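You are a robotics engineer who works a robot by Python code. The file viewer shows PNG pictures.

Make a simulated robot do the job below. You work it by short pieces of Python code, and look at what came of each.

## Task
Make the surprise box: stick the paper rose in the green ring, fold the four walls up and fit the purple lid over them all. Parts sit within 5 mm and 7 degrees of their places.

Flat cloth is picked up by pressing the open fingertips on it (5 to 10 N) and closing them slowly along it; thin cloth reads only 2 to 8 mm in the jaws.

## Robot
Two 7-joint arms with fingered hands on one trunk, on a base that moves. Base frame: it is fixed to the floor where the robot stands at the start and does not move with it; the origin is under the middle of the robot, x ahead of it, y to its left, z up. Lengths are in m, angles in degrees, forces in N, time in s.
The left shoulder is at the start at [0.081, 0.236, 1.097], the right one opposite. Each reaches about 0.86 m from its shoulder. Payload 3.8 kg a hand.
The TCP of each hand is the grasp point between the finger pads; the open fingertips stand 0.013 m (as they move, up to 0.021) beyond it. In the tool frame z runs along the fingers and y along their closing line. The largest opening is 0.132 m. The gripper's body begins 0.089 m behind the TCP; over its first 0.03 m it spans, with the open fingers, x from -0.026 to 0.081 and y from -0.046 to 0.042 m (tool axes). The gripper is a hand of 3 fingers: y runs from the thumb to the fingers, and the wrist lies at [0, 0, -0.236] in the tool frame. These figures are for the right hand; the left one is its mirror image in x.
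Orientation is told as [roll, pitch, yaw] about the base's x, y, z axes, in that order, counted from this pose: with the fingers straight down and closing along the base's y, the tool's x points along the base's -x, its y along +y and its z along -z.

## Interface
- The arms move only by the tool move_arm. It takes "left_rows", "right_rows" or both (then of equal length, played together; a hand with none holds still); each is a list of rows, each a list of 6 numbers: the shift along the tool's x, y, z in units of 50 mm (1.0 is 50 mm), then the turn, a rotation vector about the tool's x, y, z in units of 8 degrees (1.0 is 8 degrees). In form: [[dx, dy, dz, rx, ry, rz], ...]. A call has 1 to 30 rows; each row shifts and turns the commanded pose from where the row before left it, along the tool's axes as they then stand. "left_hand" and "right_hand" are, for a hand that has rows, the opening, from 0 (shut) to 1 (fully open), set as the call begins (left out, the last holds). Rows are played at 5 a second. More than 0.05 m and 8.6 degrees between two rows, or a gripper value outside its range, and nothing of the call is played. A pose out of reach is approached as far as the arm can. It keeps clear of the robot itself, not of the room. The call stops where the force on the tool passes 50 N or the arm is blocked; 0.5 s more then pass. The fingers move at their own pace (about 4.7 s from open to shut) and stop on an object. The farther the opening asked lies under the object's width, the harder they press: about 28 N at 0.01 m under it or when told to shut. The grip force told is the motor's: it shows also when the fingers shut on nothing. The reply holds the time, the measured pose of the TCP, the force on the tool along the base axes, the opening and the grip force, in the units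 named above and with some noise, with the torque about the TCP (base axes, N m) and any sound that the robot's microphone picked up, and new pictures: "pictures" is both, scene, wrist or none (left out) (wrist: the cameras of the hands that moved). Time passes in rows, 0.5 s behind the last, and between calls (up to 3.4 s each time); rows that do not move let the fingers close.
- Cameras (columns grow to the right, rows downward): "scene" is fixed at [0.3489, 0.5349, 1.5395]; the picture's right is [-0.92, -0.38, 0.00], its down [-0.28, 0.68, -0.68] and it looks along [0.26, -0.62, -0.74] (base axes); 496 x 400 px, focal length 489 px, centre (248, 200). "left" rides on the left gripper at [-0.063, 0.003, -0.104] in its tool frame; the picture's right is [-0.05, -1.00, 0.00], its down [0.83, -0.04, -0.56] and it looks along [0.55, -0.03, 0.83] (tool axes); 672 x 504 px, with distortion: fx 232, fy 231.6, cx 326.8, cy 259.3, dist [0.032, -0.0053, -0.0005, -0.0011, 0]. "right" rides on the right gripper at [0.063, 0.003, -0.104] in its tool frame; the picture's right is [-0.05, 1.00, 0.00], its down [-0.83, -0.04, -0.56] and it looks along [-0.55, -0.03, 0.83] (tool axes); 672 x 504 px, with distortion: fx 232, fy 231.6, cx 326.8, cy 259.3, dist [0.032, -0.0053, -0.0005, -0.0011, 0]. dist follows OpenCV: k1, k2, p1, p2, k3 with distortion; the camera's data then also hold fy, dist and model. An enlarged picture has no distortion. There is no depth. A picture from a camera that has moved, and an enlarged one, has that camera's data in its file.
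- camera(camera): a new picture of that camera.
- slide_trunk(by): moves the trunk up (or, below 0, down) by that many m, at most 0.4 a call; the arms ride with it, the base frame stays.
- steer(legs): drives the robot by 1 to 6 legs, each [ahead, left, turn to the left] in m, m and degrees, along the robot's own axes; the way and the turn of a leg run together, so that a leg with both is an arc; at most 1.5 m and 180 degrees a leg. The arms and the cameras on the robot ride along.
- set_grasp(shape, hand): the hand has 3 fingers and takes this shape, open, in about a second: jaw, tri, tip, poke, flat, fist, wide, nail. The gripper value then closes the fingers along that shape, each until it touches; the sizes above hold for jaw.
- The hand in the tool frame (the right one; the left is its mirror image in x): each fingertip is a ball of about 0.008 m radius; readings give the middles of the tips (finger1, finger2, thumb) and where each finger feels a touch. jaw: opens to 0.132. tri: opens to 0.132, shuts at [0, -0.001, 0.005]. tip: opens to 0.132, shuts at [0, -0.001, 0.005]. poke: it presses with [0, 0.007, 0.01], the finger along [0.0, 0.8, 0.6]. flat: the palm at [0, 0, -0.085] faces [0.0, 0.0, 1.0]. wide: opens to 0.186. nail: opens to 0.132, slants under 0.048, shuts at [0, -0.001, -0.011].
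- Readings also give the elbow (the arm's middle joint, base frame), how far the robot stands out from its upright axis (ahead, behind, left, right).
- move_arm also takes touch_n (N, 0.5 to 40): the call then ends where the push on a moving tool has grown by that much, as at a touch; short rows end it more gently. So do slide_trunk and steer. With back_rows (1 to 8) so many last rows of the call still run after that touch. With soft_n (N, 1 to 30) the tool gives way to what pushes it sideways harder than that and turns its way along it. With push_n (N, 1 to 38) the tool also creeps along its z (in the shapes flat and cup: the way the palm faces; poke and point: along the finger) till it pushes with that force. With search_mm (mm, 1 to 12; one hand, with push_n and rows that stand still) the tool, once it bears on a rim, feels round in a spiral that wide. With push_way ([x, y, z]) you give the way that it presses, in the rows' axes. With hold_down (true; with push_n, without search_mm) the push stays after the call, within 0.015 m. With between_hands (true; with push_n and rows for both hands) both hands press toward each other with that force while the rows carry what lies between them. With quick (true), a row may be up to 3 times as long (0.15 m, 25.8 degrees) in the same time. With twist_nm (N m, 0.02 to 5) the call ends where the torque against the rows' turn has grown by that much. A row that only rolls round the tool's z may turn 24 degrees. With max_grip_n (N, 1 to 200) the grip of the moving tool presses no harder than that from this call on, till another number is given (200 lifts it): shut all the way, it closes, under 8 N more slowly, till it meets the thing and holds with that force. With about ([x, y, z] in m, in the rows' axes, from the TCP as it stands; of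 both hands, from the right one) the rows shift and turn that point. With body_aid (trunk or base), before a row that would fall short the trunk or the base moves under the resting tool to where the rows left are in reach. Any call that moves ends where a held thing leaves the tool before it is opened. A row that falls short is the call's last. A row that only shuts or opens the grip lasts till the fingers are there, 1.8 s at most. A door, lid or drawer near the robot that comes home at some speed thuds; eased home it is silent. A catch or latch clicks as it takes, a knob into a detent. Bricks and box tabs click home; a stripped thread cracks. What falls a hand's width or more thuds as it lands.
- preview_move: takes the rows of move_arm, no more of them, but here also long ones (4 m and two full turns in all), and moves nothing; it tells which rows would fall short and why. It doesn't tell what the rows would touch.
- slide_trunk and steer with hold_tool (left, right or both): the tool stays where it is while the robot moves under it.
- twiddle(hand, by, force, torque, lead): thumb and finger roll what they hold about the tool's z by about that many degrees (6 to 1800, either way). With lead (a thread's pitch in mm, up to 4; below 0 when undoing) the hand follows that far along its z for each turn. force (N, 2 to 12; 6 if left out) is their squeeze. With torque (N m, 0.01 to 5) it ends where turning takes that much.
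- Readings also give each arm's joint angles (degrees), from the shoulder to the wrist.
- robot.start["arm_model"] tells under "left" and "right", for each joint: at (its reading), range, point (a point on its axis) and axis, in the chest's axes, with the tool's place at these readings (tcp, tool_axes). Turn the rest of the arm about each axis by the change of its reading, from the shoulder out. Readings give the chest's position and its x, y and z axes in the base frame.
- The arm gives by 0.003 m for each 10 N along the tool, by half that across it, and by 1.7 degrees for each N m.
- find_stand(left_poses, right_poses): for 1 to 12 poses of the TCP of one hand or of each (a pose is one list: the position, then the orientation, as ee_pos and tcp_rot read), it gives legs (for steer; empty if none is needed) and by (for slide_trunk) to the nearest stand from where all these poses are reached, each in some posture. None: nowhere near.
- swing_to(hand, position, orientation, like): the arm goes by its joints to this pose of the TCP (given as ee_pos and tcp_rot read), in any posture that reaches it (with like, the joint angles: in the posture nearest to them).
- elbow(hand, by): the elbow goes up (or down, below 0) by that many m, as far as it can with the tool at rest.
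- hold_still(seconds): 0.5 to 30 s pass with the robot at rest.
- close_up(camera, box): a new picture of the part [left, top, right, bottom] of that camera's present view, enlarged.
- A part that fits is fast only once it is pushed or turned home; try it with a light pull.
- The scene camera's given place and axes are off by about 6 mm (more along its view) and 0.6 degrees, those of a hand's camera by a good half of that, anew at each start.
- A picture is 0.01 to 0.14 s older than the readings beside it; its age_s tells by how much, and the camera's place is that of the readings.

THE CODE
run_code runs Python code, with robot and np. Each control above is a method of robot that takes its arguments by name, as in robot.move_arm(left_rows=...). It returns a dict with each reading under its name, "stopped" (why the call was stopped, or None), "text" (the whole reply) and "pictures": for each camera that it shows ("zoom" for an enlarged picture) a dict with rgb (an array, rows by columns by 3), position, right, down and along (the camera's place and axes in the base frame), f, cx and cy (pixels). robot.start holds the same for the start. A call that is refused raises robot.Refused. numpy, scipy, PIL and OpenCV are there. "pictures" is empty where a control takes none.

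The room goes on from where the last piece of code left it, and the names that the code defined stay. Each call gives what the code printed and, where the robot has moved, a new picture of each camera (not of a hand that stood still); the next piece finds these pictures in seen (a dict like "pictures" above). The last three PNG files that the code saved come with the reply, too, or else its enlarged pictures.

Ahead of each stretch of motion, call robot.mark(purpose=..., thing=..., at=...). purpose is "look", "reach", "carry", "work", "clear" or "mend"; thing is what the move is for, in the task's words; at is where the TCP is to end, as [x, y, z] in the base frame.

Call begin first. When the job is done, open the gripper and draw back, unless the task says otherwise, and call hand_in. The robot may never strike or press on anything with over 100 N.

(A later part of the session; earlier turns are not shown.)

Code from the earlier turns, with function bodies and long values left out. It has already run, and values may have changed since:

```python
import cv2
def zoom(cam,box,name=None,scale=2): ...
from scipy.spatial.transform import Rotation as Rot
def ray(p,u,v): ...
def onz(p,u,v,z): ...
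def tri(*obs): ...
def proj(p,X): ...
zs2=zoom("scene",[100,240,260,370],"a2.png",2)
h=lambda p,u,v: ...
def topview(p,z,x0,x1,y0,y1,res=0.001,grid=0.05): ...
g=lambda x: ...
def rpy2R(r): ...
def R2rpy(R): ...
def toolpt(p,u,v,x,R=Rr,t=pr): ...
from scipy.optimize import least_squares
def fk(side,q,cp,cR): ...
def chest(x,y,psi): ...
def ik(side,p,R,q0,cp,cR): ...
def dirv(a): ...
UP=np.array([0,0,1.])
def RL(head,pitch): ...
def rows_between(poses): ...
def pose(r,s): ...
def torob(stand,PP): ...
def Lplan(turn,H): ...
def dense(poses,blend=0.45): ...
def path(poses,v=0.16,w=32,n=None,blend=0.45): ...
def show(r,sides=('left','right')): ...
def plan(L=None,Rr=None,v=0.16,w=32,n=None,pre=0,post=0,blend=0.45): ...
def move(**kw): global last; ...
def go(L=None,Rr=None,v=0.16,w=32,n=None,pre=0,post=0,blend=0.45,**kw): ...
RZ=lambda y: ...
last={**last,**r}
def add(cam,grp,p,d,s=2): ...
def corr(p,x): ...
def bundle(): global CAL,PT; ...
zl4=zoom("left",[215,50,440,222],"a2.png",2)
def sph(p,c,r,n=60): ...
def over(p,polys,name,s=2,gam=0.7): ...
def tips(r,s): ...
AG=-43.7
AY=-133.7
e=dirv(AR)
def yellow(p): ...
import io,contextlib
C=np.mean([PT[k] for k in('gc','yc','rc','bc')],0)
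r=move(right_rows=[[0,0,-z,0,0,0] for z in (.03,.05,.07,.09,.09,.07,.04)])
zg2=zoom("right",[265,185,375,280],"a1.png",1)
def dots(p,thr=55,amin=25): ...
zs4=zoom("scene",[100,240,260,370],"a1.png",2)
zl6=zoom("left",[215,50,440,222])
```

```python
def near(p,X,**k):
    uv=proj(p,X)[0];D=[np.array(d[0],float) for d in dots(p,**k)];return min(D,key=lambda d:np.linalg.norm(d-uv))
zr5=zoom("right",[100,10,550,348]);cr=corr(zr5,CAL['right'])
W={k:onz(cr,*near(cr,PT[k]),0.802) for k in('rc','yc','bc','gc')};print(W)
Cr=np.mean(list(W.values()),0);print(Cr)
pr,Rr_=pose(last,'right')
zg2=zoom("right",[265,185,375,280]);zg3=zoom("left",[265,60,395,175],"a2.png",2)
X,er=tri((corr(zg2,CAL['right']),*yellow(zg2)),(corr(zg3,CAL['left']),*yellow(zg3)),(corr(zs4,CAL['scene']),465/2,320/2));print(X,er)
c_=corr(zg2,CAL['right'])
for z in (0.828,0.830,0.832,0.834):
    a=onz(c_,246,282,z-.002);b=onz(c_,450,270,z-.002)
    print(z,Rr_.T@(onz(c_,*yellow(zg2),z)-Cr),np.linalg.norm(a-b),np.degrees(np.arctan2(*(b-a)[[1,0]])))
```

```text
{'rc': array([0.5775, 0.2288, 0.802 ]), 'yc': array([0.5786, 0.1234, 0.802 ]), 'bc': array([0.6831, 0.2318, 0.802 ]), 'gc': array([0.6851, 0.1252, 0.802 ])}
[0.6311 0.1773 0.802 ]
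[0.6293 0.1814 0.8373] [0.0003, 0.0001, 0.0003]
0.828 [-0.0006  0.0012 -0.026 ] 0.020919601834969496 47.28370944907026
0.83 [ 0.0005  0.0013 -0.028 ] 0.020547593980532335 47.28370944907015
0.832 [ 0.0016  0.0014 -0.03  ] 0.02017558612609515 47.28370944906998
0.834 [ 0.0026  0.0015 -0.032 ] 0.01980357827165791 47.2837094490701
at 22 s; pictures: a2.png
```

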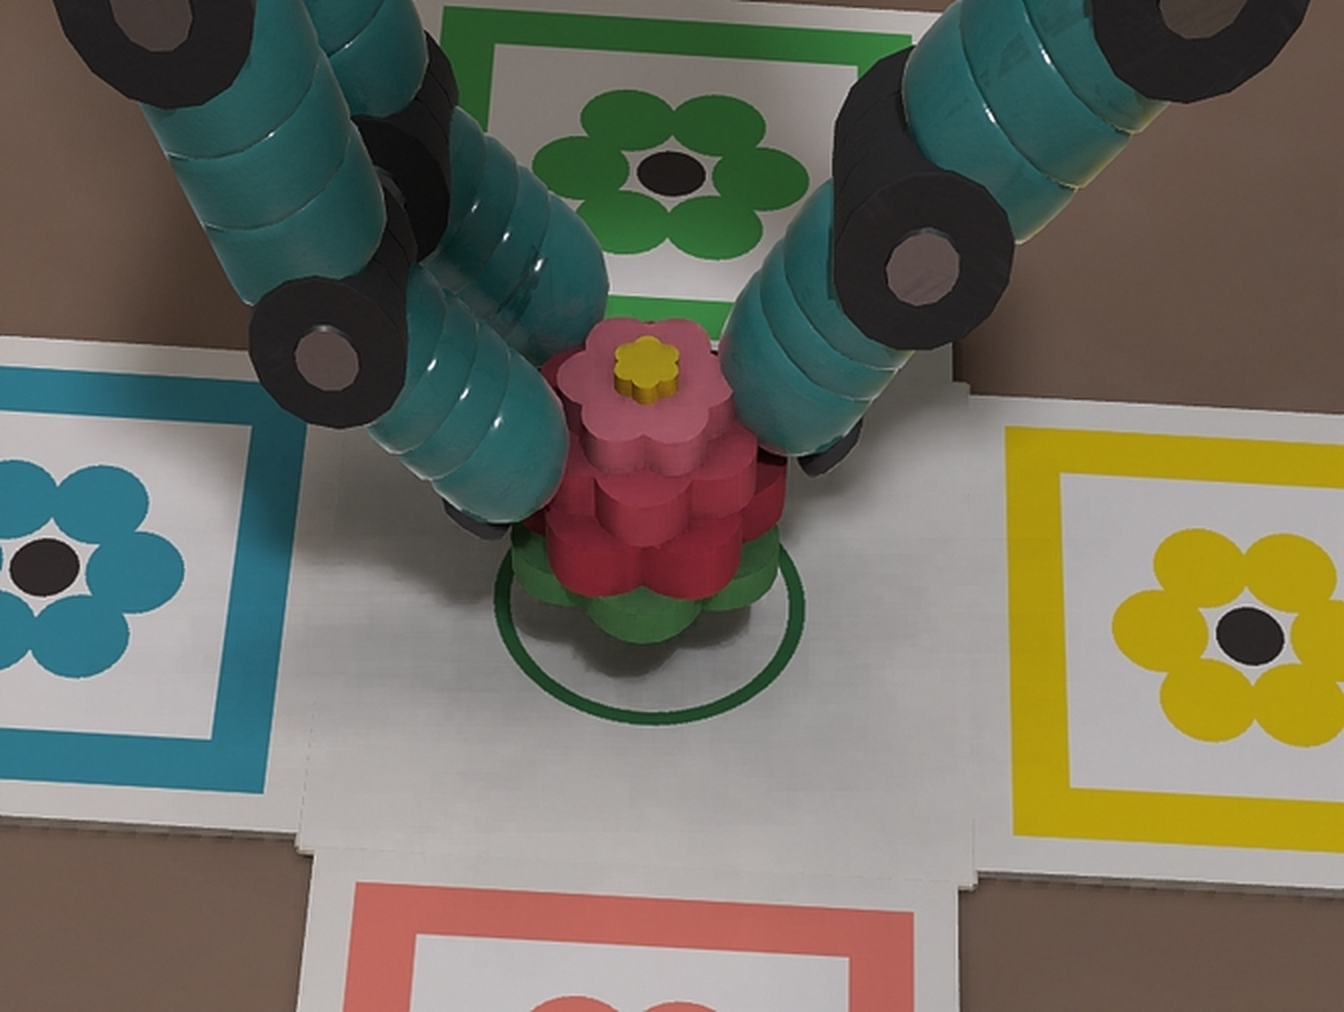

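```python
robot.mark(purpose="work",thing="paper rose",at=[0.6315,0.174,0.824])
r=move(right_rows=[[-.015,-.02,.06,0,0,0],[-.012,-.015,.06,0,0,0],[0,0,.04,0,0,0],[0,0,.02,0,0,0]]+[[0.]*6]*14,push_n=15)
zg2=zoom("right",[265,175,375,270],"a1.png",1);print(yellow(zg2))
zg3=zoom("left",[265,60,395,175],"a2.png",2)
```

```text
t 26.0 stopped: None
right [0.6313, 0.1755, 0.8212] [0.5, 0.1, -43.4] F [1.2, -2.2, 15.1] M [0.13, 0.0, 0.04] w 0.0178 g 12.6 
   tips [[0.0121, 0.0178, 0.0041], [-0.0118, 0.0138, 0.0041], [0.0001, -0.0145, 0.0024]] q [101.5, 34.1, -66.7, 76.8, 80.6, -91.5, 34.1] el [0.5552, -0.1156, 1.0523]
   left_mean force : [-0.19, -0.15, 0.09]
   right_mean force : [0.76, -1.87, 15.05]
   right_touch : [[0.009, 0.0163, 0.0126], [-0.0062, 0.0116, 0.0128], [0.0012, -0.0096, 0.0064]]
   right joints allow a turn about the tool's z of : [140.0, -200.0]
[341.2594 342.4155]
at 26 s; pictures: scene, right, a1.png, a2.png
```

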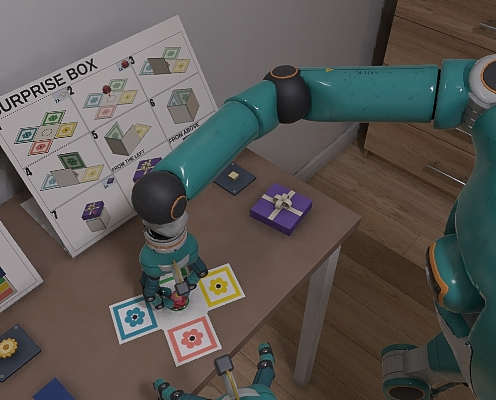

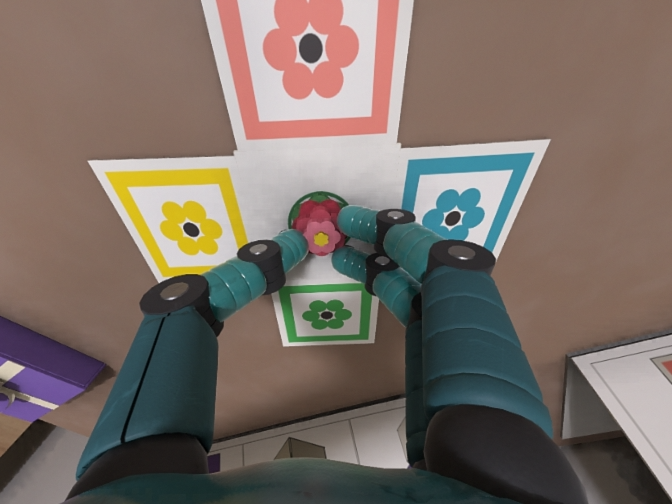

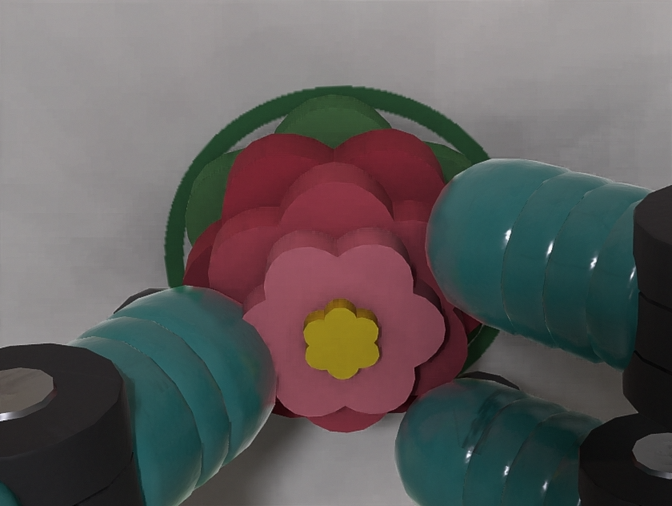

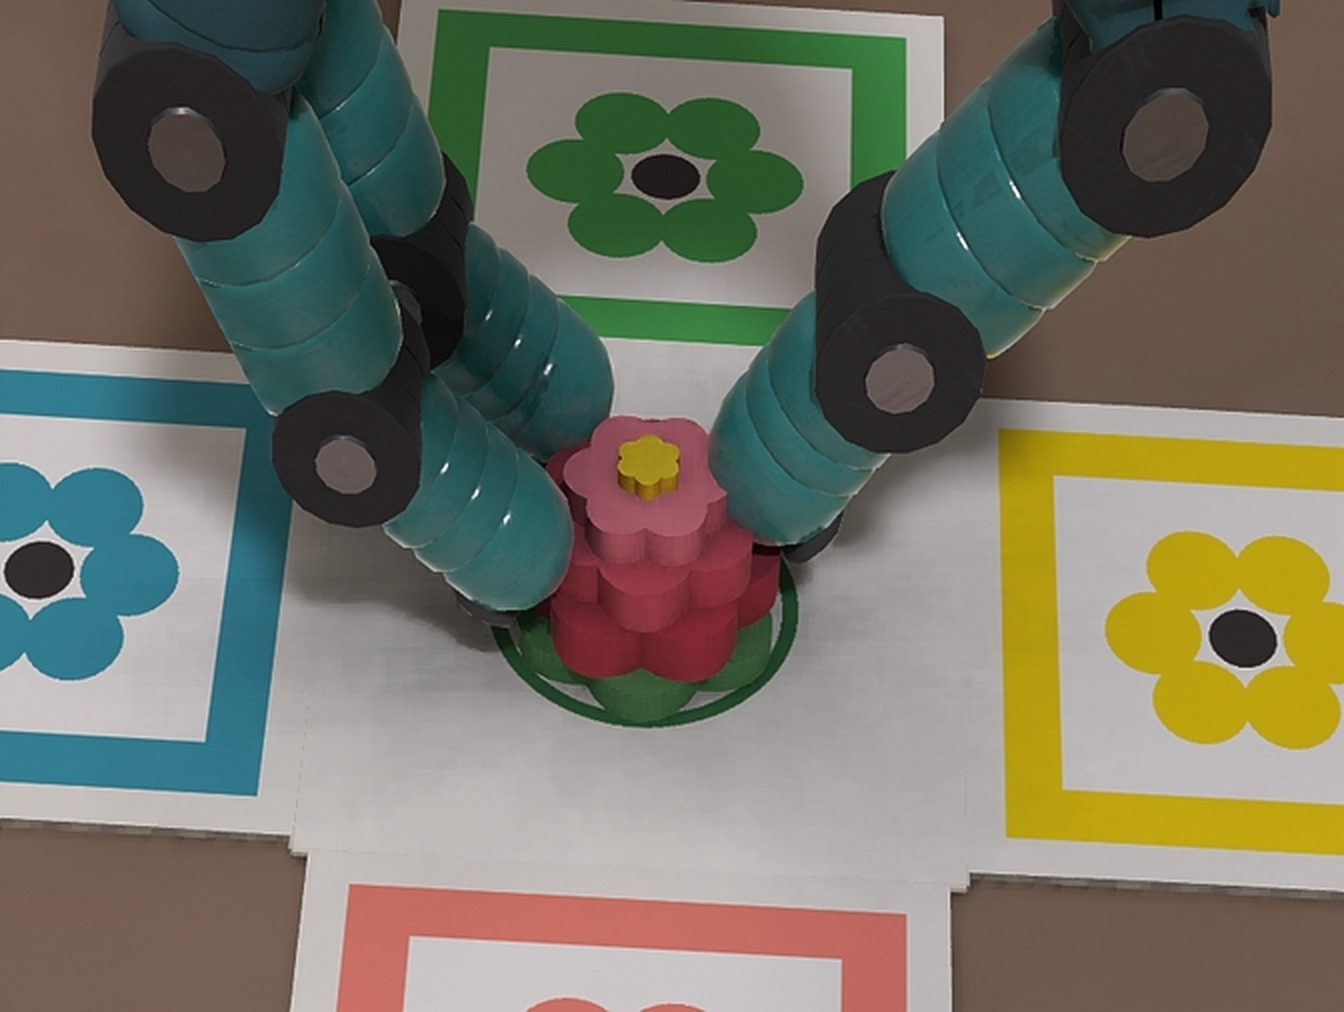

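```python
robot.mark(purpose="work",thing="paper rose",at=[0.6313,0.1755,0.828])
r=move(right_rows=[[0,0,-z,0,0,0] for z in (.05,.06,.05,.04,.03,.02)]+[[0.]*6]*2)
zg2=zoom("right",[265,175,375,270],"a1.png",1);print(yellow(zg2))
zg3=zoom("left",[200,30,460,225],"a2.png",2)
```

```text
t 27.8 stopped: None
right [0.6311, 0.1743, 0.8266] [0.0, -0.1, -43.4] F [-0.4, -0.2, -0.5] M [-0.01, 0.03, 0.04] w 0.0171 g 12.2 
   tips [[0.0121, 0.0178, 0.0041], [-0.012, 0.0145, 0.0051], [0.0001, -0.0145, 0.0024]] q [102.0, 33.9, -66.5, 76.6, 81.0, -92.5, 34.1] el [0.5534, -0.1151, 1.0527]
   left_mean force : [-0.16, -0.24, 0.04]
   right_mean force : [-0.11, -0.03, -0.25]
   right_touch : [[0.0071, 0.0157, 0.0128], [-0.0067, 0.0115, 0.0124], [0.0012, -0.0075, 0.0066]]
   right joints allow a turn about the tool's z of : [140.0, -200.0]
[348.1281 334.3681]
at 28 s; pictures: scene, right, a1.png, a2.png
```

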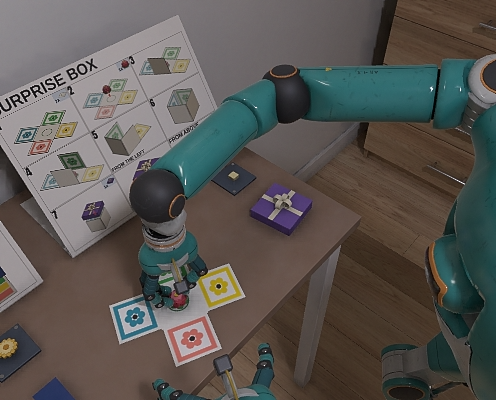

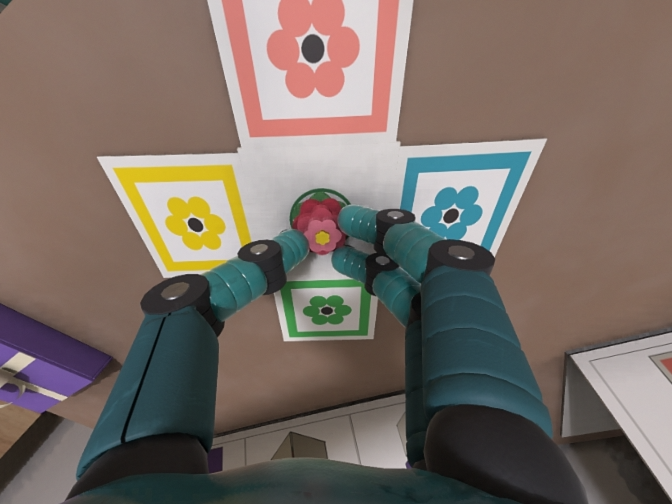

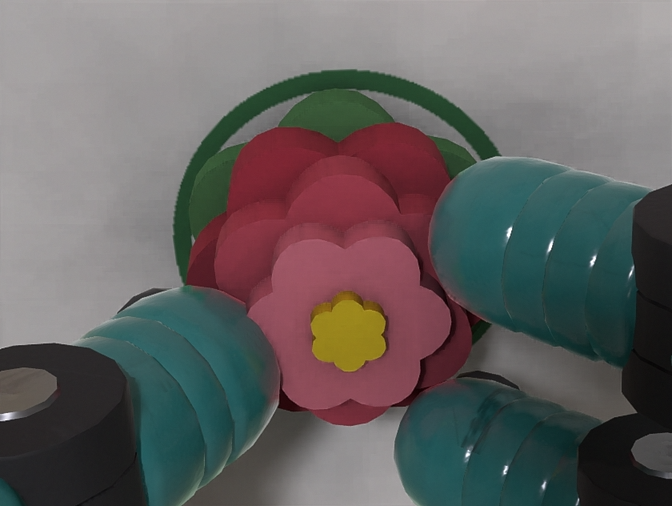

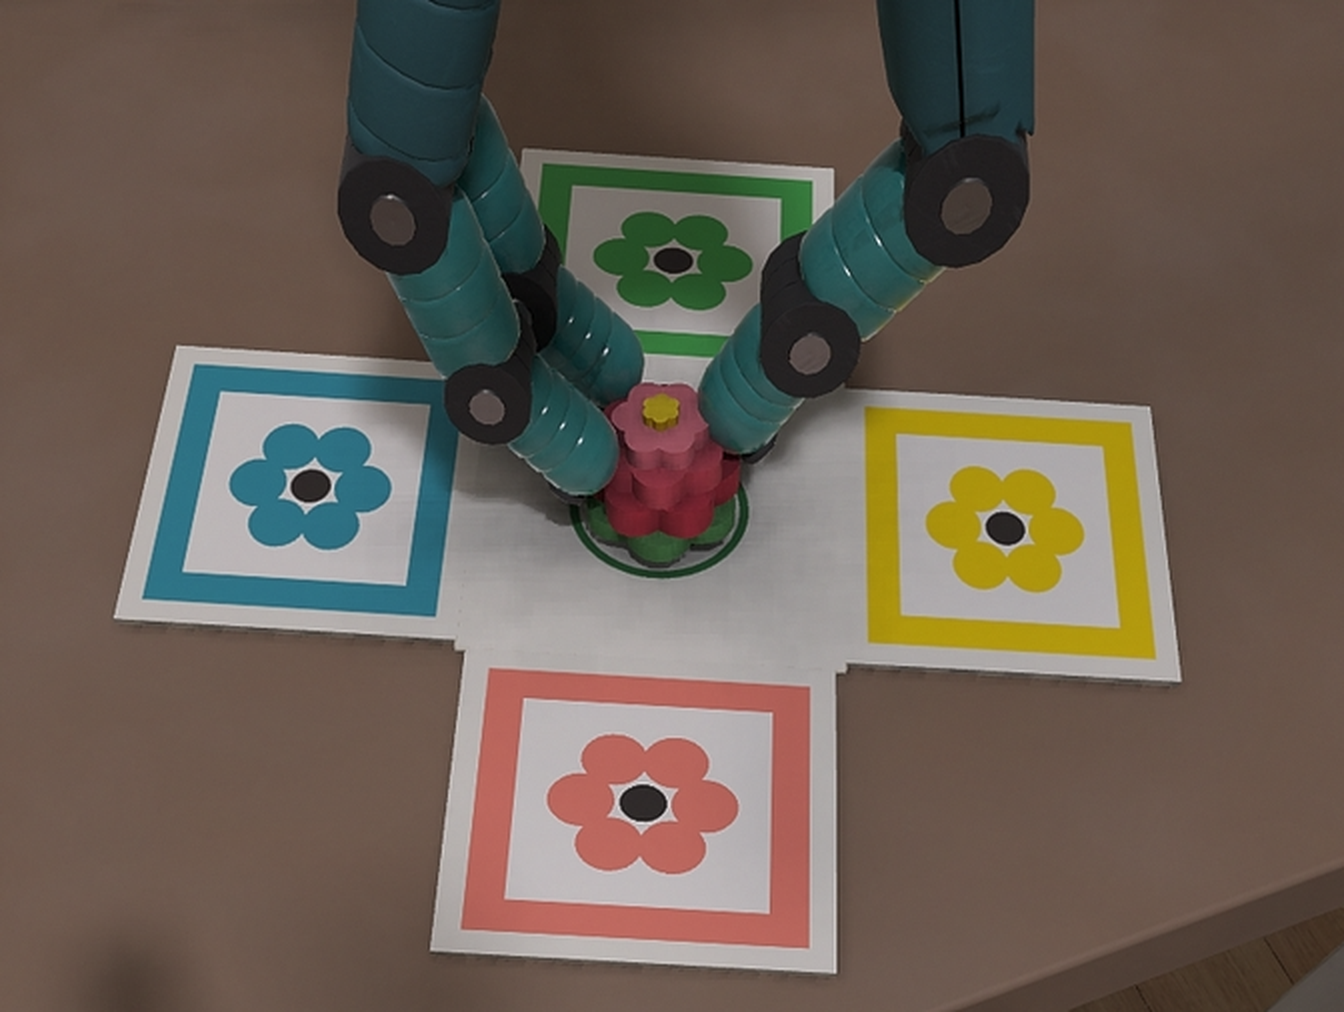

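```python
r=robot.hold_still(seconds=1.5);last={**last,**r};show(r,['right'])
zg2=zoom("right",[265,175,375,270]);print(yellow(zg2))
zg3=zoom("left",[300,100,360,150],"a2.png",2)
zs5=zoom("scene",[100,240,260,370]);print([d for d in dots(zs5) if 140<d[1]<210])
zs6=zoom("scene",[160,285,200,317],"a1.png",2)
```

```text
t 29.3 stopped: None
right [0.6311, 0.1743, 0.8266] [0.0, -0.1, -43.4] F [-0.1, -0.3, -0.2] M [0.0, 0.04, -0.02] w 0.0171 g 12.6 
   tips [[0.0121, 0.0178, 0.0041], [-0.012, 0.0145, 0.0051], [0.0001, -0.0145, 0.0024]] q [102.0, 33.9, -66.5, 76.5, 81.0, -92.5, 34.1] el [0.5534, -0.1151, 1.0527]
   left_mean force : [0.0, -0.12, -0.05]
   right_mean force : [0.01, 0.03, -0.06]
   right_touch : [[0.0069, 0.0154, 0.0128], [-0.0072, 0.0125, 0.0127], [0.0009, -0.0079, 0.0061]]
[348.0859 334.7734]
[((np.float64(367.28), np.float64(142.73)), np.int32(152)), ((np.float64(109.55), np.float64(236.82)), np.int32(175)), ((np.float64(285.48), np.float64(303.47)), np.int32(196))]
at 29 s; pictures: scene, a2.png, a1.png
```

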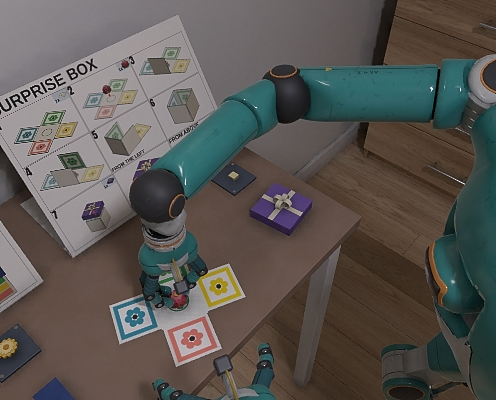

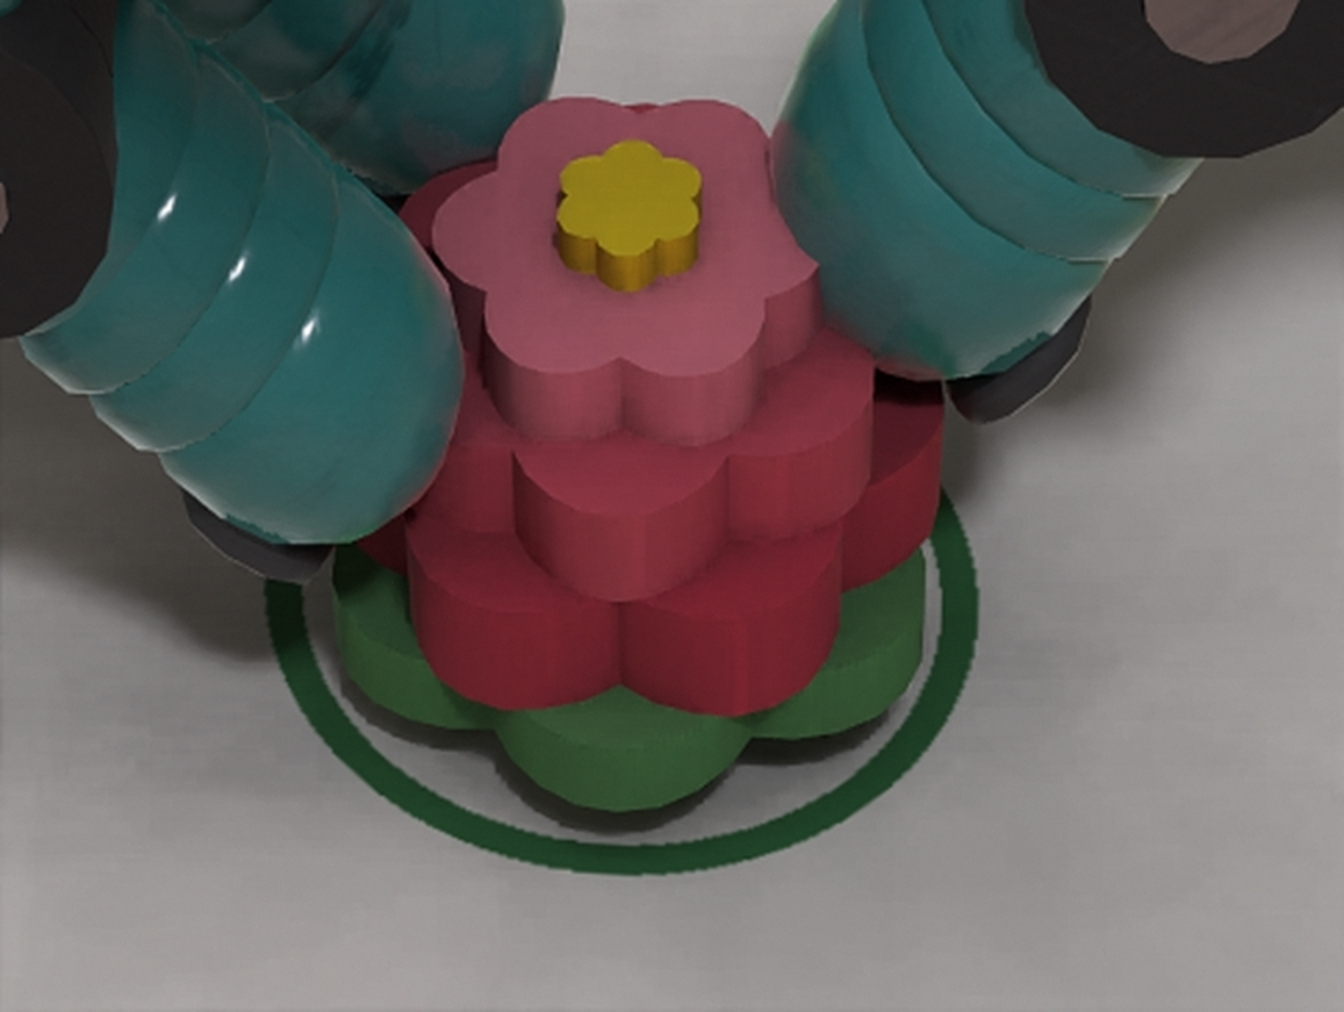

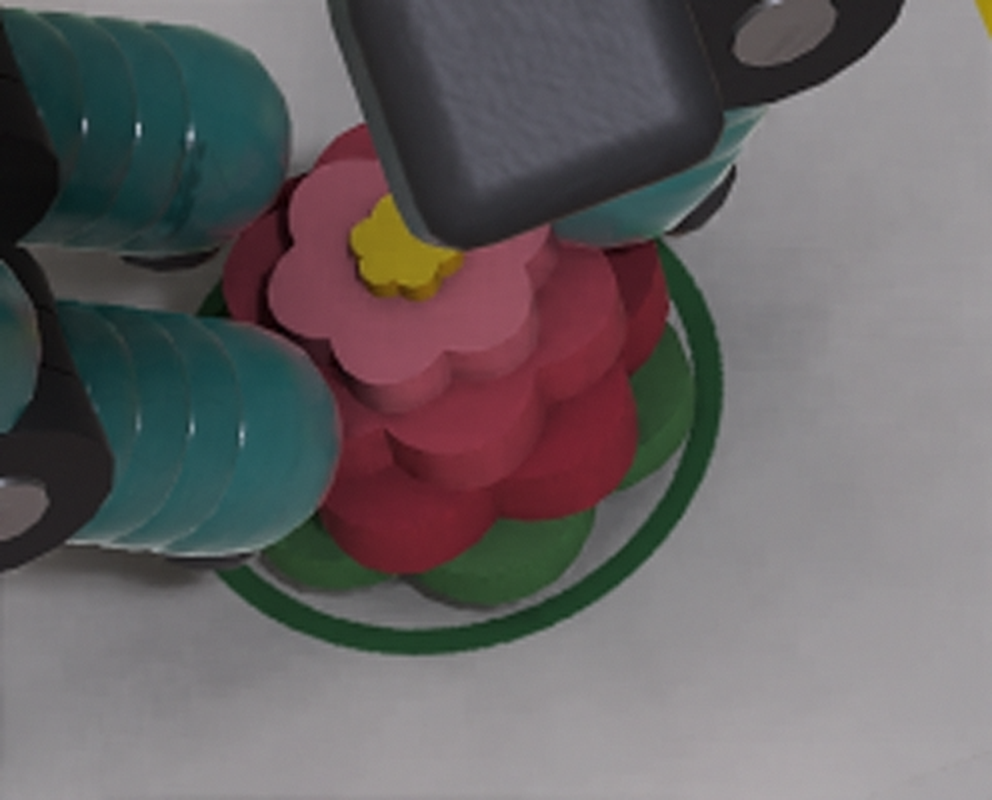

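```python
robot.mark(purpose="work",thing="paper rose",at=[0.6313,0.1755,0.821])
r=move(right_rows=[[0,0,-z,0,0,0] for z in (.08,.12,.06,-.06,-.10,-.07,-.04,-.02)])
r=move(right_rows=[[0.]*6]*16,push_n=22)
zg2=zoom("right",[265,175,375,270],"a1.png",1);print(yellow(zg2))
def state():
    z=zoom("right",[265,175,375,270]);a=z['rgb'].astype(int)
    col=a[:,335:355].mean(1);gr=(col[:,1]>col[:,0]+15);ringtop=np.argmax(gr)
    zs5=zoom("scene",[100,240,260,370])
    print('z',last['right_ee_pos'],'F',last.get('right_mean force'),'yellow',yellow(z),'ringtop',ringtop,'gap',round(yellow(z)[1]-ringtop,1),[tuple(map(float,d[0])) for d in dots(zs5) if 140<d[1]<210])
state()
with contextlib.redirect_stdout(io.StringIO()): r=move(right_rows=[[0,0,-z,0,0,0] for z in (.06,.06,.05,.03)]+[[0.]*6]*3)
state()
```

```text
t 31.1 stopped: None
right [0.631, 0.1753, 0.8258] [-0.1, -0.1, -43.4] F [0.1, -0.6, -0.4] M [0.02, 0.0, 0.02] w 0.0171 g 12.0 
   tips [[0.0121, 0.0178, 0.0041], [-0.012, 0.0145, 0.0051], [-0.0007, -0.0136, 0.0031]] q [101.7, 33.8, -66.3, 76.5, 80.7, -92.6, 34.0] el [0.5525, -0.1127, 1.0526]
   right_touch : [[0.0075, 0.0159, 0.0123], [-0.0079, 0.0118, 0.0129], [0.0008, -0.0077, 0.0052]]
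   right joints allow a turn about the tool's z of : [140.0, -200.0]
t 34.5 stopped: None
right [0.6315, 0.1748, 0.8228] [0.6, 0.0, -43.4] F [0.3, -2.2, 22.2] M [0.05, -0.04, -0.03] w 0.0195 g 12.6 
   tips [[0.0121, 0.0187, 0.0044], [-0.0123, 0.0122, 0.0044], [0.0002, -0.0141, 0.0023]] q [101.2, 33.8, -66.1, 76.6, 80.0, -91.9, 34.0] el [0.5534, -0.1148, 1.0521]
   left_mean force : [0.01, 0.11, 0.02]
   right_mean force : [-0.83, -2.41, 19.42]
   right_touch : [[0.0096, 0.016, 0.0121], [-0.0072, 0.0111, 0.013], [0.0016, -0.0109, 0.0075]]
   right joints allow a turn about the tool's z of : [140.0, -200.0]
[337.247 341.667]
z [0.6315, 0.1748, 0.8228] F [-0.83, -2.41, 19.42] yellow [337.0382 341.441 ] ringtop 83 gap 258.4 [(367.04, 143.11), (109.49, 237.07), (285.37, 303.86), (491.67, 386.98)]
z [0.6302, 0.1748, 0.8245] F [-0.18, -0.44, 4.3] yellow [340.1224 338.0957] ringtop 81 gap 257.1 [(367.04, 143.11), (109.49, 237.07), (285.27, 303.93)]
at 36 s; pictures: scene, right, a1.png
```

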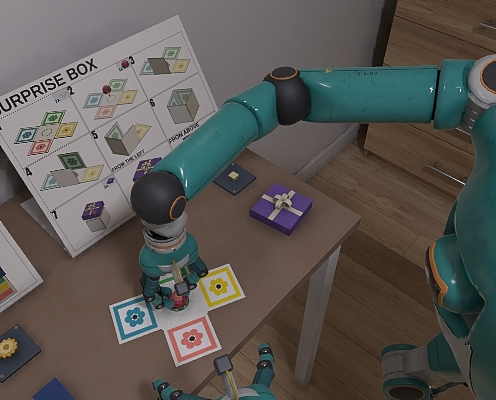

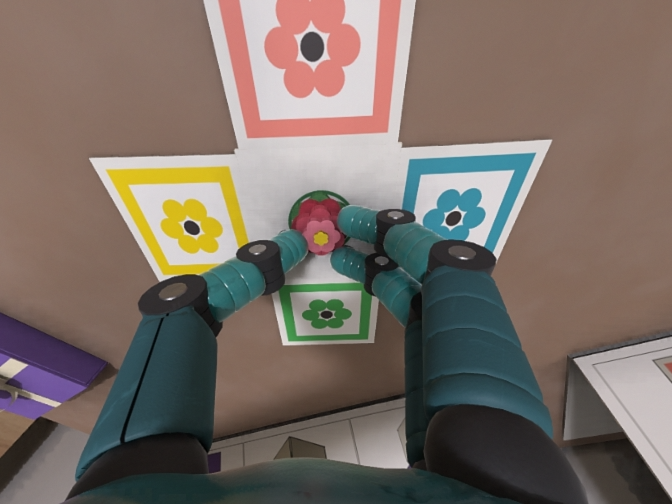

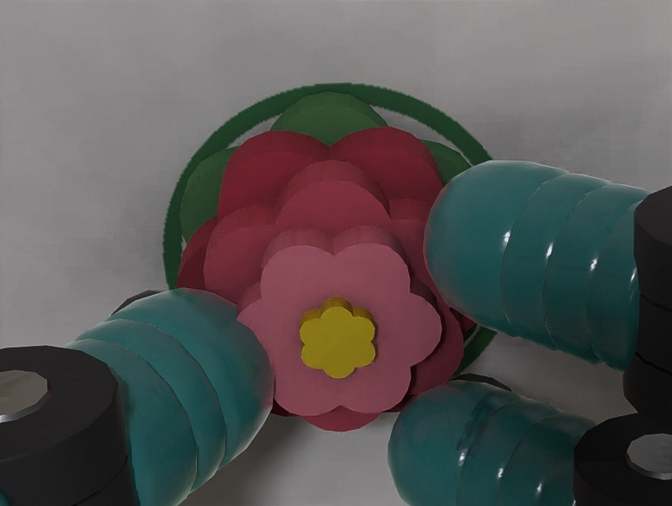

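```python
for i in range(7):
    with contextlib.redirect_stdout(io.StringIO()): r=move(right_rows=[[0,0,-(.035 if i==0 else .016),0,0,0]]+[[0.]*6]*3)
    state()
    if r['right_mean force'][2]<-0.8 or r['right_ee_pos'][2]>0.8275: break
zg3=zoom("left",[300,100,360,150],"a2.png",1)
```

```text
z [0.6299, 0.1746, 0.8249] F [0.08, 0.09, 2.55] yellow [344.0484 335.6951] ringtop 80 gap 255.7 [(367.62, 143.29), (109.92, 236.56), (285.46, 303.79)]
z [0.6299, 0.1746, 0.8249] F [0.17, 0.02, 2.19] yellow [344.4091 336.372 ] ringtop 80 gap 256.4 [(367.62, 143.29), (109.92, 236.56), (285.46, 303.79)]
z [0.6299, 0.1746, 0.8241] F [-0.13, -0.33, 0.6] yellow [346.665 334.713] ringtop 79 gap 255.7 [(367.59, 143.11), (110.04, 236.71), (285.6, 303.81)]
z [0.6299, 0.1746, 0.8242] F [0.15, 0.18, -0.26] yellow [347.0676 333.5034] ringtop 78 gap 255.5 [(367.54, 142.93), (110.06, 237.07), (285.87, 303.69)]
z [0.6319, 0.1747, 0.825] F [0.03, 0.02, -0.2] yellow [347.5818 333.8212] ringtop 79 gap 254.8 [(367.23, 139.58), (110.06, 236.83), (285.62, 302.84)]
z [0.6305, 0.174, 0.8264] F [0.33, -0.03, -0.02] yellow [347.6564 334.0791] ringtop 79 gap 255.1 [(366.96, 137.36), (109.9, 236.44), (285.6, 302.02)]
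z [0.6305, 0.174, 0.8264] F [0.17, -0.21, 0.01] yellow [347.4948 333.8787] ringtop 79 gap 254.9 [(366.92, 137.24), (109.9, 236.44), (285.57, 301.91)]
at 42 s; pictures: scene, right, a2.png
```

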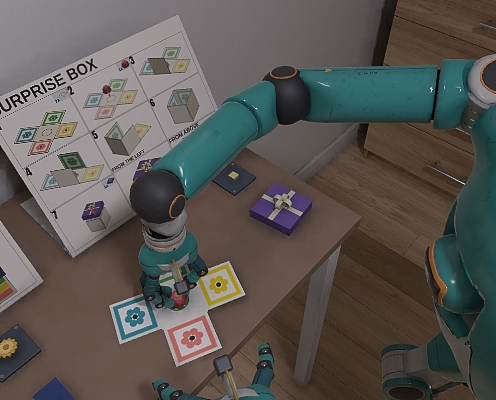

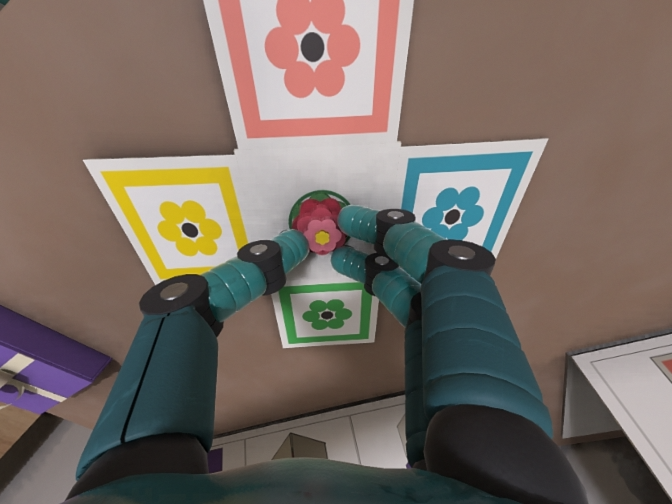

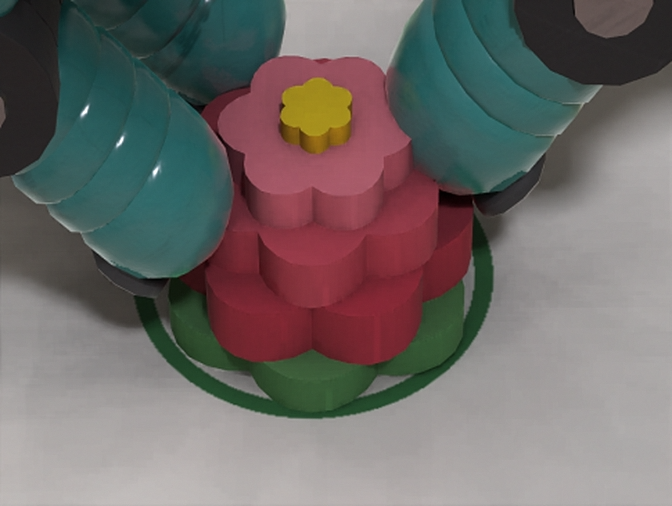

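```python
robot.mark(purpose="carry",thing="box card, by the paper rose",at=[0.6305,0.174,0.845])
r=move(right_rows=[[0,0,-z,0,0,0] for z in (.02,.04,.06,.07,.07,.06,.04,.02)])
state()
zg3=zoom("left",[200,15,460,210],"a2.png",2)
zr5=zoom("right",[70,0,570,376],"a1.png",1)
zs5=zoom("scene",[100,235,260,365],"a3.png",1)
```

```text
t 44.3 stopped: None
right [0.6309, 0.1753, 0.8456] [0.0, 0.0, -43.3] F [0.3, 0.0, -0.6] M [-0.04, 0.01, 0.0] w 0.0177 g 12.1 
   tips [[0.0126, 0.0182, 0.0048], [-0.0123, 0.0141, 0.005], [0.0002, -0.0141, 0.0023]] q [103.0, 34.2, -64.8, 76.9, 81.5, -94.7, 34.3] el [0.5581, -0.1131, 1.0625]
   right_touch : [[0.0079, 0.0159, 0.0128], [-0.007, 0.012, 0.0128], [0.0006, -0.0078, 0.0054]]
   right joints allow a turn about the tool's z of : [140.0, -200.0]
z [0.6309, 0.1753, 0.8456] F [0.17, -0.21, 0.01] yellow [347.6038 332.7876] ringtop 80 gap 252.8 [(365.09, 116.75), (104.16, 219.39), (282.55, 284.51)]
at 44 s; pictures: scene, right, a2.png, a1.png, a3.png
```

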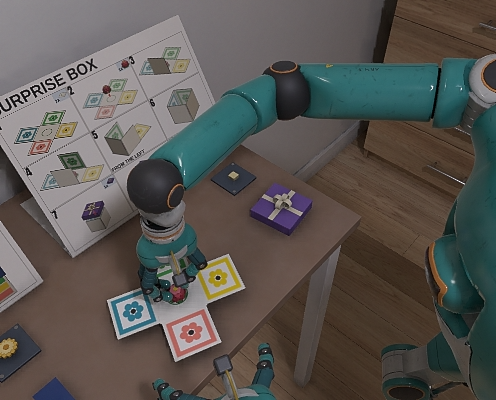

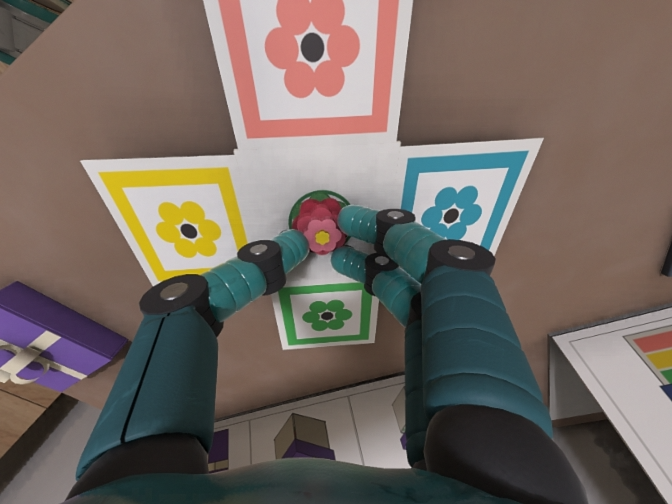

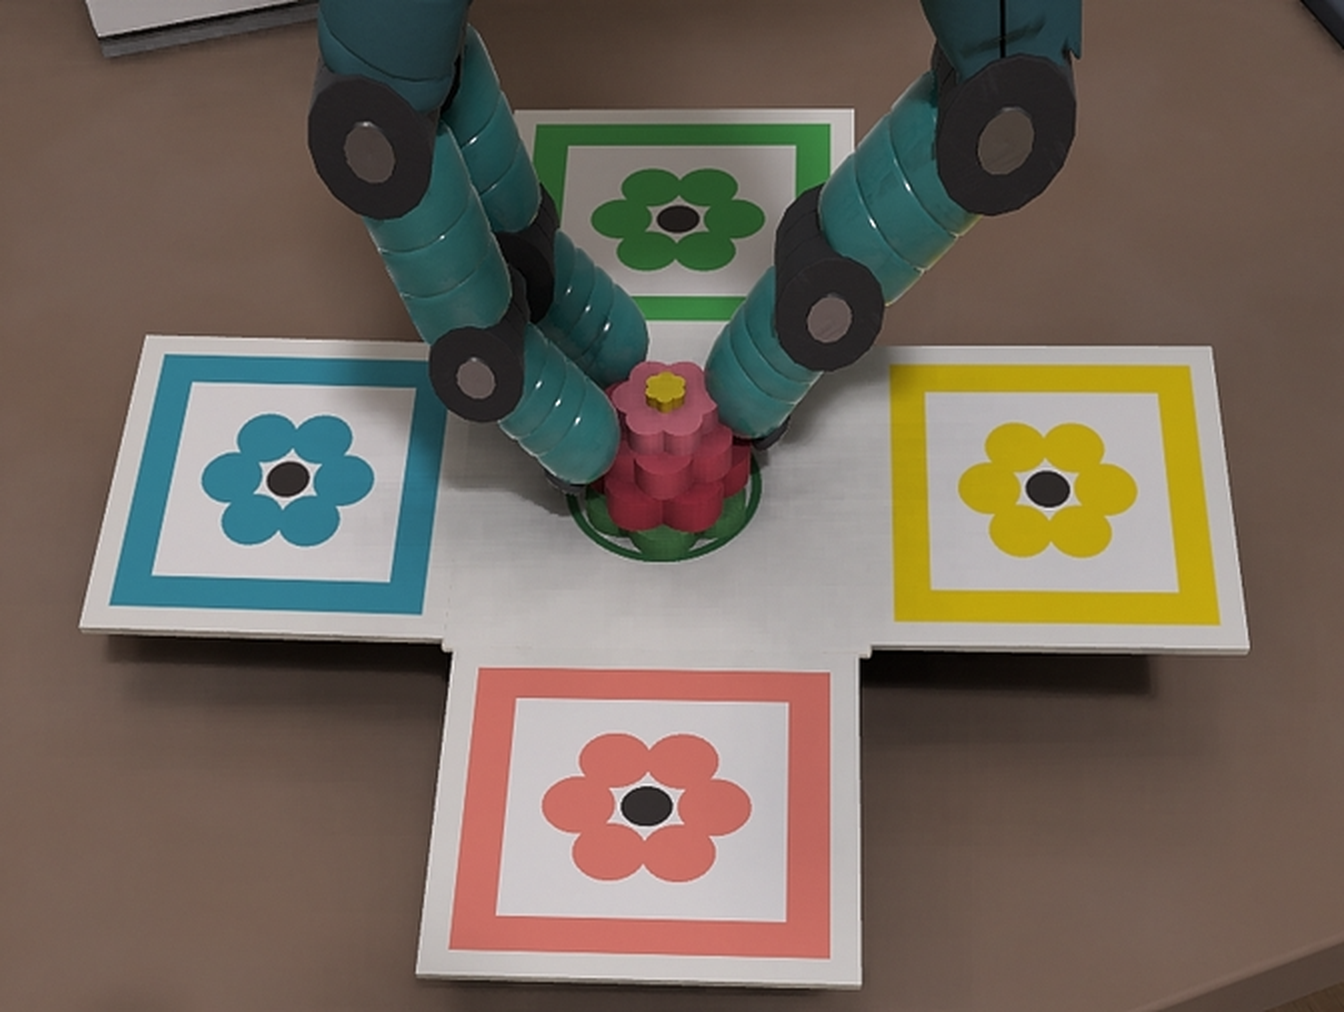

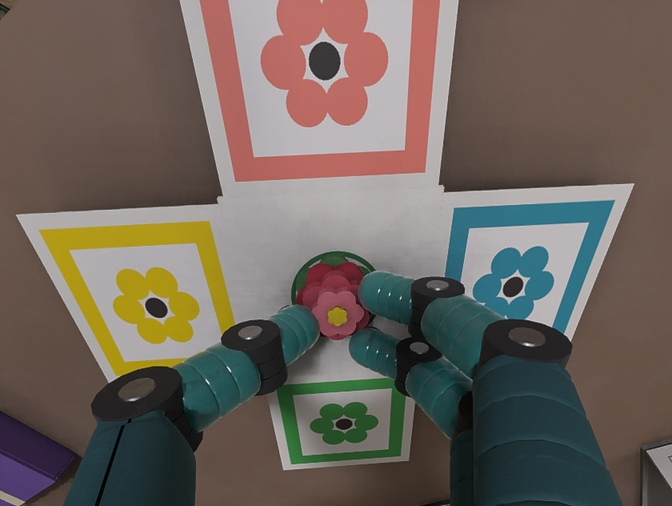

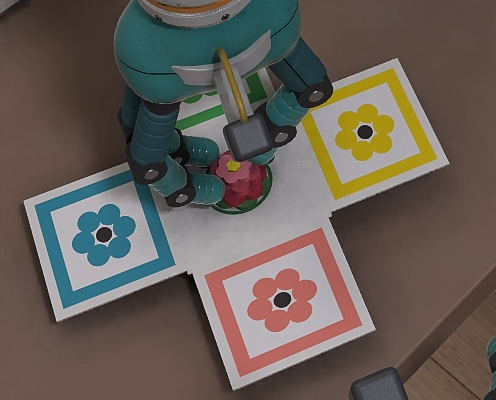

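```python
WD={'y':np.array([1.,0,0]),'g':np.array([0,1.,0]),'b':np.array([-1.,0,0]),'r':np.array([0,-1.,0])}
def wallpt(w,ang,r_,t,n=0.,hz=0.):
    d=WD[w];s=np.cross(UP,d);a=np.radians(ang)
    al=d*np.cos(a)+UP*np.sin(a);nn=-d*np.sin(a)+UP*np.cos(a)
    return d*0.04+UP*hz+al*r_+s*t+nn*(n-hz)
def feat(k,angs):
    w=k[0];a=angs[w]
    return {'c':wallpt(w,a,.035,0),'1':wallpt(w,a,.07,.038),'2':wallpt(w,a,.07,-.038)}[k[1]]
def fitbox(obs,p0,R00,angs,free=''):
    def un(x):
        a=dict(angs);a.update({w:x[6+i] for i,w in enumerate(free)});return p0+x[:3],Rot.from_rotvec(x[3:6]).as_matrix()@R00,a
    def f(x):
        p,R,a=un(x);return np.concatenate([(proj(c,p+R@feat(k,a))[0]-np.array(uv))/c['f']*1000 for c,k,uv in obs])
    s=least_squares(f,np.r_[np.zeros(6),[angs[w] for w in free]]);return (*un(s.x),np.sqrt(np.mean(s.fun**2)))
cr=corr(zr5,CAL['right']);cl=corr(zg3,CAL['left'])
pr,Rr_=pose(last,'right');RB0=Rot.from_euler('z',AY,degrees=True).as_matrix();A0=dict(r=0,g=0,b=0,y=0)
p0=C+UP*.02
ob=[(cr,k,near(cr,p0+RB0@feat(k,A0))) for k in('rc','yc','bc','gc')]+[(cr,'y2',(16,214)),(cr,'b1',(634,183)),(cr,'g2',(282,470)),(cr,'g1',(410,461))]
pB,RB,a,er=fitbox(ob,p0,RB0,A0);print(pB,Rot.from_matrix(RB).as_euler('xyz',degrees=True),er)
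ob2=[(cl,k,np.array(v)/2) for k,v in dict(rc=(646,805),yc=(1048,489),bc=(288,479),gc=(678,218),b1=(79,627),b2=(146,335),y1=(1212,346),y2=(1249,649),r1=(862,985),r2=(416,973),g2=(854,108),g1=(515,109)).items()]
pB2,RB2,a,er=fitbox(ob2,p0,RB0,A0);print(pB2,Rot.from_matrix(RB2).as_euler('xyz',degrees=True),er)
tB=Rr_.T@(pB-pr);RtB=Rr_.T@RB;print(tB,RtB)
def Rfor(p,yaw):
    Rb=Rot.from_euler('z',yaw,degrees=True).as_matrix();R=Rb@RtB.T;return p-R@tB,R
# hand model as spheres
def finger2d(yt):
    # yt: |y| of tip centre
    sl=np.interp(yt,[.009,.02,.034,.0745],[32,27,20,0]);j3=np.array([yt+.0185*np.sin(np.radians(sl)),.0045-.0185*np.cos(np.radians(sl))])
    j1=np.array([.028,-.094]);a,b=.056,.036;d=j3-j1;c=np.linalg.norm(d);d/=c;c=min(c,a+b-1e-4)
    al=(a*a-b*b+c*c)/2/c;hh=np.sqrt(a*a-al*al);j2=j1+d*al+np.array([d[1],-d[0]])*hh
    return [j1,j2,j3,np.array([yt,.0045])]
def hand(side,w):
    S=[];J=finger2d(w/2+.0085);sx=1 if side=='right' else -1
    for x,sg,nm in((.012,1,'f'),(-.012,1,'f'),(0,-1,'th')):
        for i,(r0,r1) in enumerate([(.0115,.011),(.0105,.0095),(.009,.008)]):
            for t in np.linspace(0,1,9):
                q=J[i]+(J[i+1]-J[i])*t;S.append((x,sg*q[0],q[1],r0+(r1-r0)*t,nm+str(i)))
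    for y in np.linspace(-.022,.022,5):
        for z in (-.108,-.12,-.135): S.append((0,y,z,.027,'palm'))
    for y in np.linspace(-.032,.032,7):
        for x in(-.015,0,.015): S.append((x,y,-.096,.011,'palm'))
    for z in np.linspace(-.16,-.236,6): S.append((0,0,z,.042,'wrist'))
    S.append((sx*.068,.003,-.111,.018,'cam'));S.append((sx*.045,0,-.115,.01,'cam'));S.append((-sx*.03,0,-.125,.015,'box'))
    return np.array([s[:3] for s in S]),np.array([s[3] for s in S]),[s[4] for s in S]
def place(side,w,P):
    X,r_,n=hand(side,w);return X@P[1].T+P[0],r_,n
def d_hh(a,b):
    D=np.linalg.norm(a[0][:,None]-b[0][None],axis=2)-a[1][:,None]-b[1][None];i,j=np.unravel_index(D.argmin(),D.shape);return round(D.min()*1000),a[2][i],b[2][j]
def d_wall(hd,pb,Rb,w,ang):
    o=wallpt(w,ang,0,0,-.00075);al=wallpt(w,ang,1,0,-.00075)-o;s=wallpt(w,ang,0,1,-.00075)-o;n=np.cross(al,s)
    Q=((hd[0]-pb)@Rb-o)@np.array([al,s,n]).T
    D=np.linalg.norm(Q-np.clip(Q,[0,-.038,-.00075],[.07,.038,.00075]),axis=1)-hd[1];i=D.argmin();return round(D[i]*1000,1),hd[2][i]
print([j.round(4) for j in finger2d(.0745)],[j.round(4) for j in finger2d(.034)])
B=C+UP*.06;Rb=Rot.from_euler('z',AY+90,degrees=True).as_matrix();RH=place('right',.018,Rfor(B,AY+90))
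for pit in (35,40,45):
  for s_ in (.028,.033):
    for dz in(-.022,-.026):
        LH=place('left',.132,(B+e*s_+UP*dz,RL(AG,pit)))
        print(pit,s_,dz,'hands',d_hh(LH,RH),{w:d_wall(LH,B,Rb,w,0) for w in 'brg'},'table',round((LH[0][:,2]-LH[1]).min()-.8005,3))
```

```text
[0.6506 0.1638 0.8222] [ -16.5293   -6.4236 -137.2889] 161.52941143673584
[0.63   0.1785 0.8272] [   1.1263   -3.0553 -134.0807] 0.7345734488150465
[-0.0223  0.0051  0.0234] [[ 0.0691 -0.9541 -0.2913]
 [-0.9913 -0.0984  0.0872]
 [-0.1119  0.2827 -0.9527]]
[array([ 0.028, -0.094]), array([ 0.0579, -0.0467]), array([ 0.0745, -0.014 ]), array([0.0745, 0.0045])] [array([ 0.028, -0.094]), array([ 0.0558, -0.0454]), array([ 0.0403, -0.0129]), array([0.034 , 0.0045])]
35 0.028 -0.022 hands (34, 'th1', 'f1') {'b': (np.float64(-1.4), 'f0'), 'r': (np.float64(1.5), 'th1'), 'g': (np.float64(-9.3), 'f1')} table 0.019
35 0.028 -0.026 hands (36, 'th1', 'f2') {'b': (np.float64(-4.5), 'f0'), 'r': (np.float64(4.6), 'th1'), 'g': (np.float64(-7.4), 'f1')} table 0.015
35 0.033 -0.022 hands (37, 'th2', 'f2') {'b': (np.float64(-1.4), 'f0'), 'r': (np.float64(4.5), 'th1'), 'g': (np.float64(-6.9), 'f1')} table 0.019
35 0.033 -0.026 hands (39, 'th2', 'f2') {'b': (np.float64(-4.5), 'f0'), 'r': (np.float64(7.6), 'th1'), 'g': (np.float64(-4.4), 'f1')} table 0.015
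40 0.028 -0.022 hands (31, 'th1', 'f1') {'b': (np.float64(2.2), 'f0'), 'r': (np.float64(-0.4), 'th1'), 'g': (np.float64(-9.6), 'f1')} table 0.019
40 0.028 -0.026 hands (32, 'cam', 'f0') {'b': (np.float64(-0.5), 'f0'), 'r': (np.float64(2.7), 'th1'), 'g': (np.float64(-8.7), 'f1')} table 0.015
40 0.033 -0.022 hands (35, 'th1', 'f1') {'b': (np.float64(2.2), 'f0'), 'r': (np.float64(2.9), 'th1'), 'g': (np.float64(-8.5), 'f1')} table 0.019
40 0.033 -0.026 hands (35, 'cam', 'f0') {'b': (np.float64(-0.5), 'f0'), 'r': (np.float64(6.0), 'th1'), 'g': (np.float64(-5.8), 'f1')} table 0.015
45 0.028 -0.022 hands (27, 'th0', 'f1') {'b': (np.float64(5.4), 'f0'), 'r': (np.float64(-2.3), 'th1'), 'g': (np.float64(-9.6), 'f1')} table 0.02
45 0.028 -0.026 hands (27, 'cam', 'f0') {'b': (np.float64(2.9), 'f0'), 'r': (np.float64(0.5), 'th1'), 'g': (np.float64(-9.4), 'f1')} table 0.016
45 0.033 -0.022 hands (31, 'th0', 'f1') {'b': (np.float64(5.4), 'f0'), 'r': (np.float64(1.3), 'th1'), 'g': (np.float64(-9.6), 'f1')} table 0.02
45 0.033 -0.026 hands (30, 'cam', 'f0') {'b': (np.float64(2.9), 'f0'), 'r': (np.float64(4.1), 'th1'), 'g': (np.float64(-7.5), 'f1')} table 0.016
at 44 s; pictures: none, as the robot has not moved
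```

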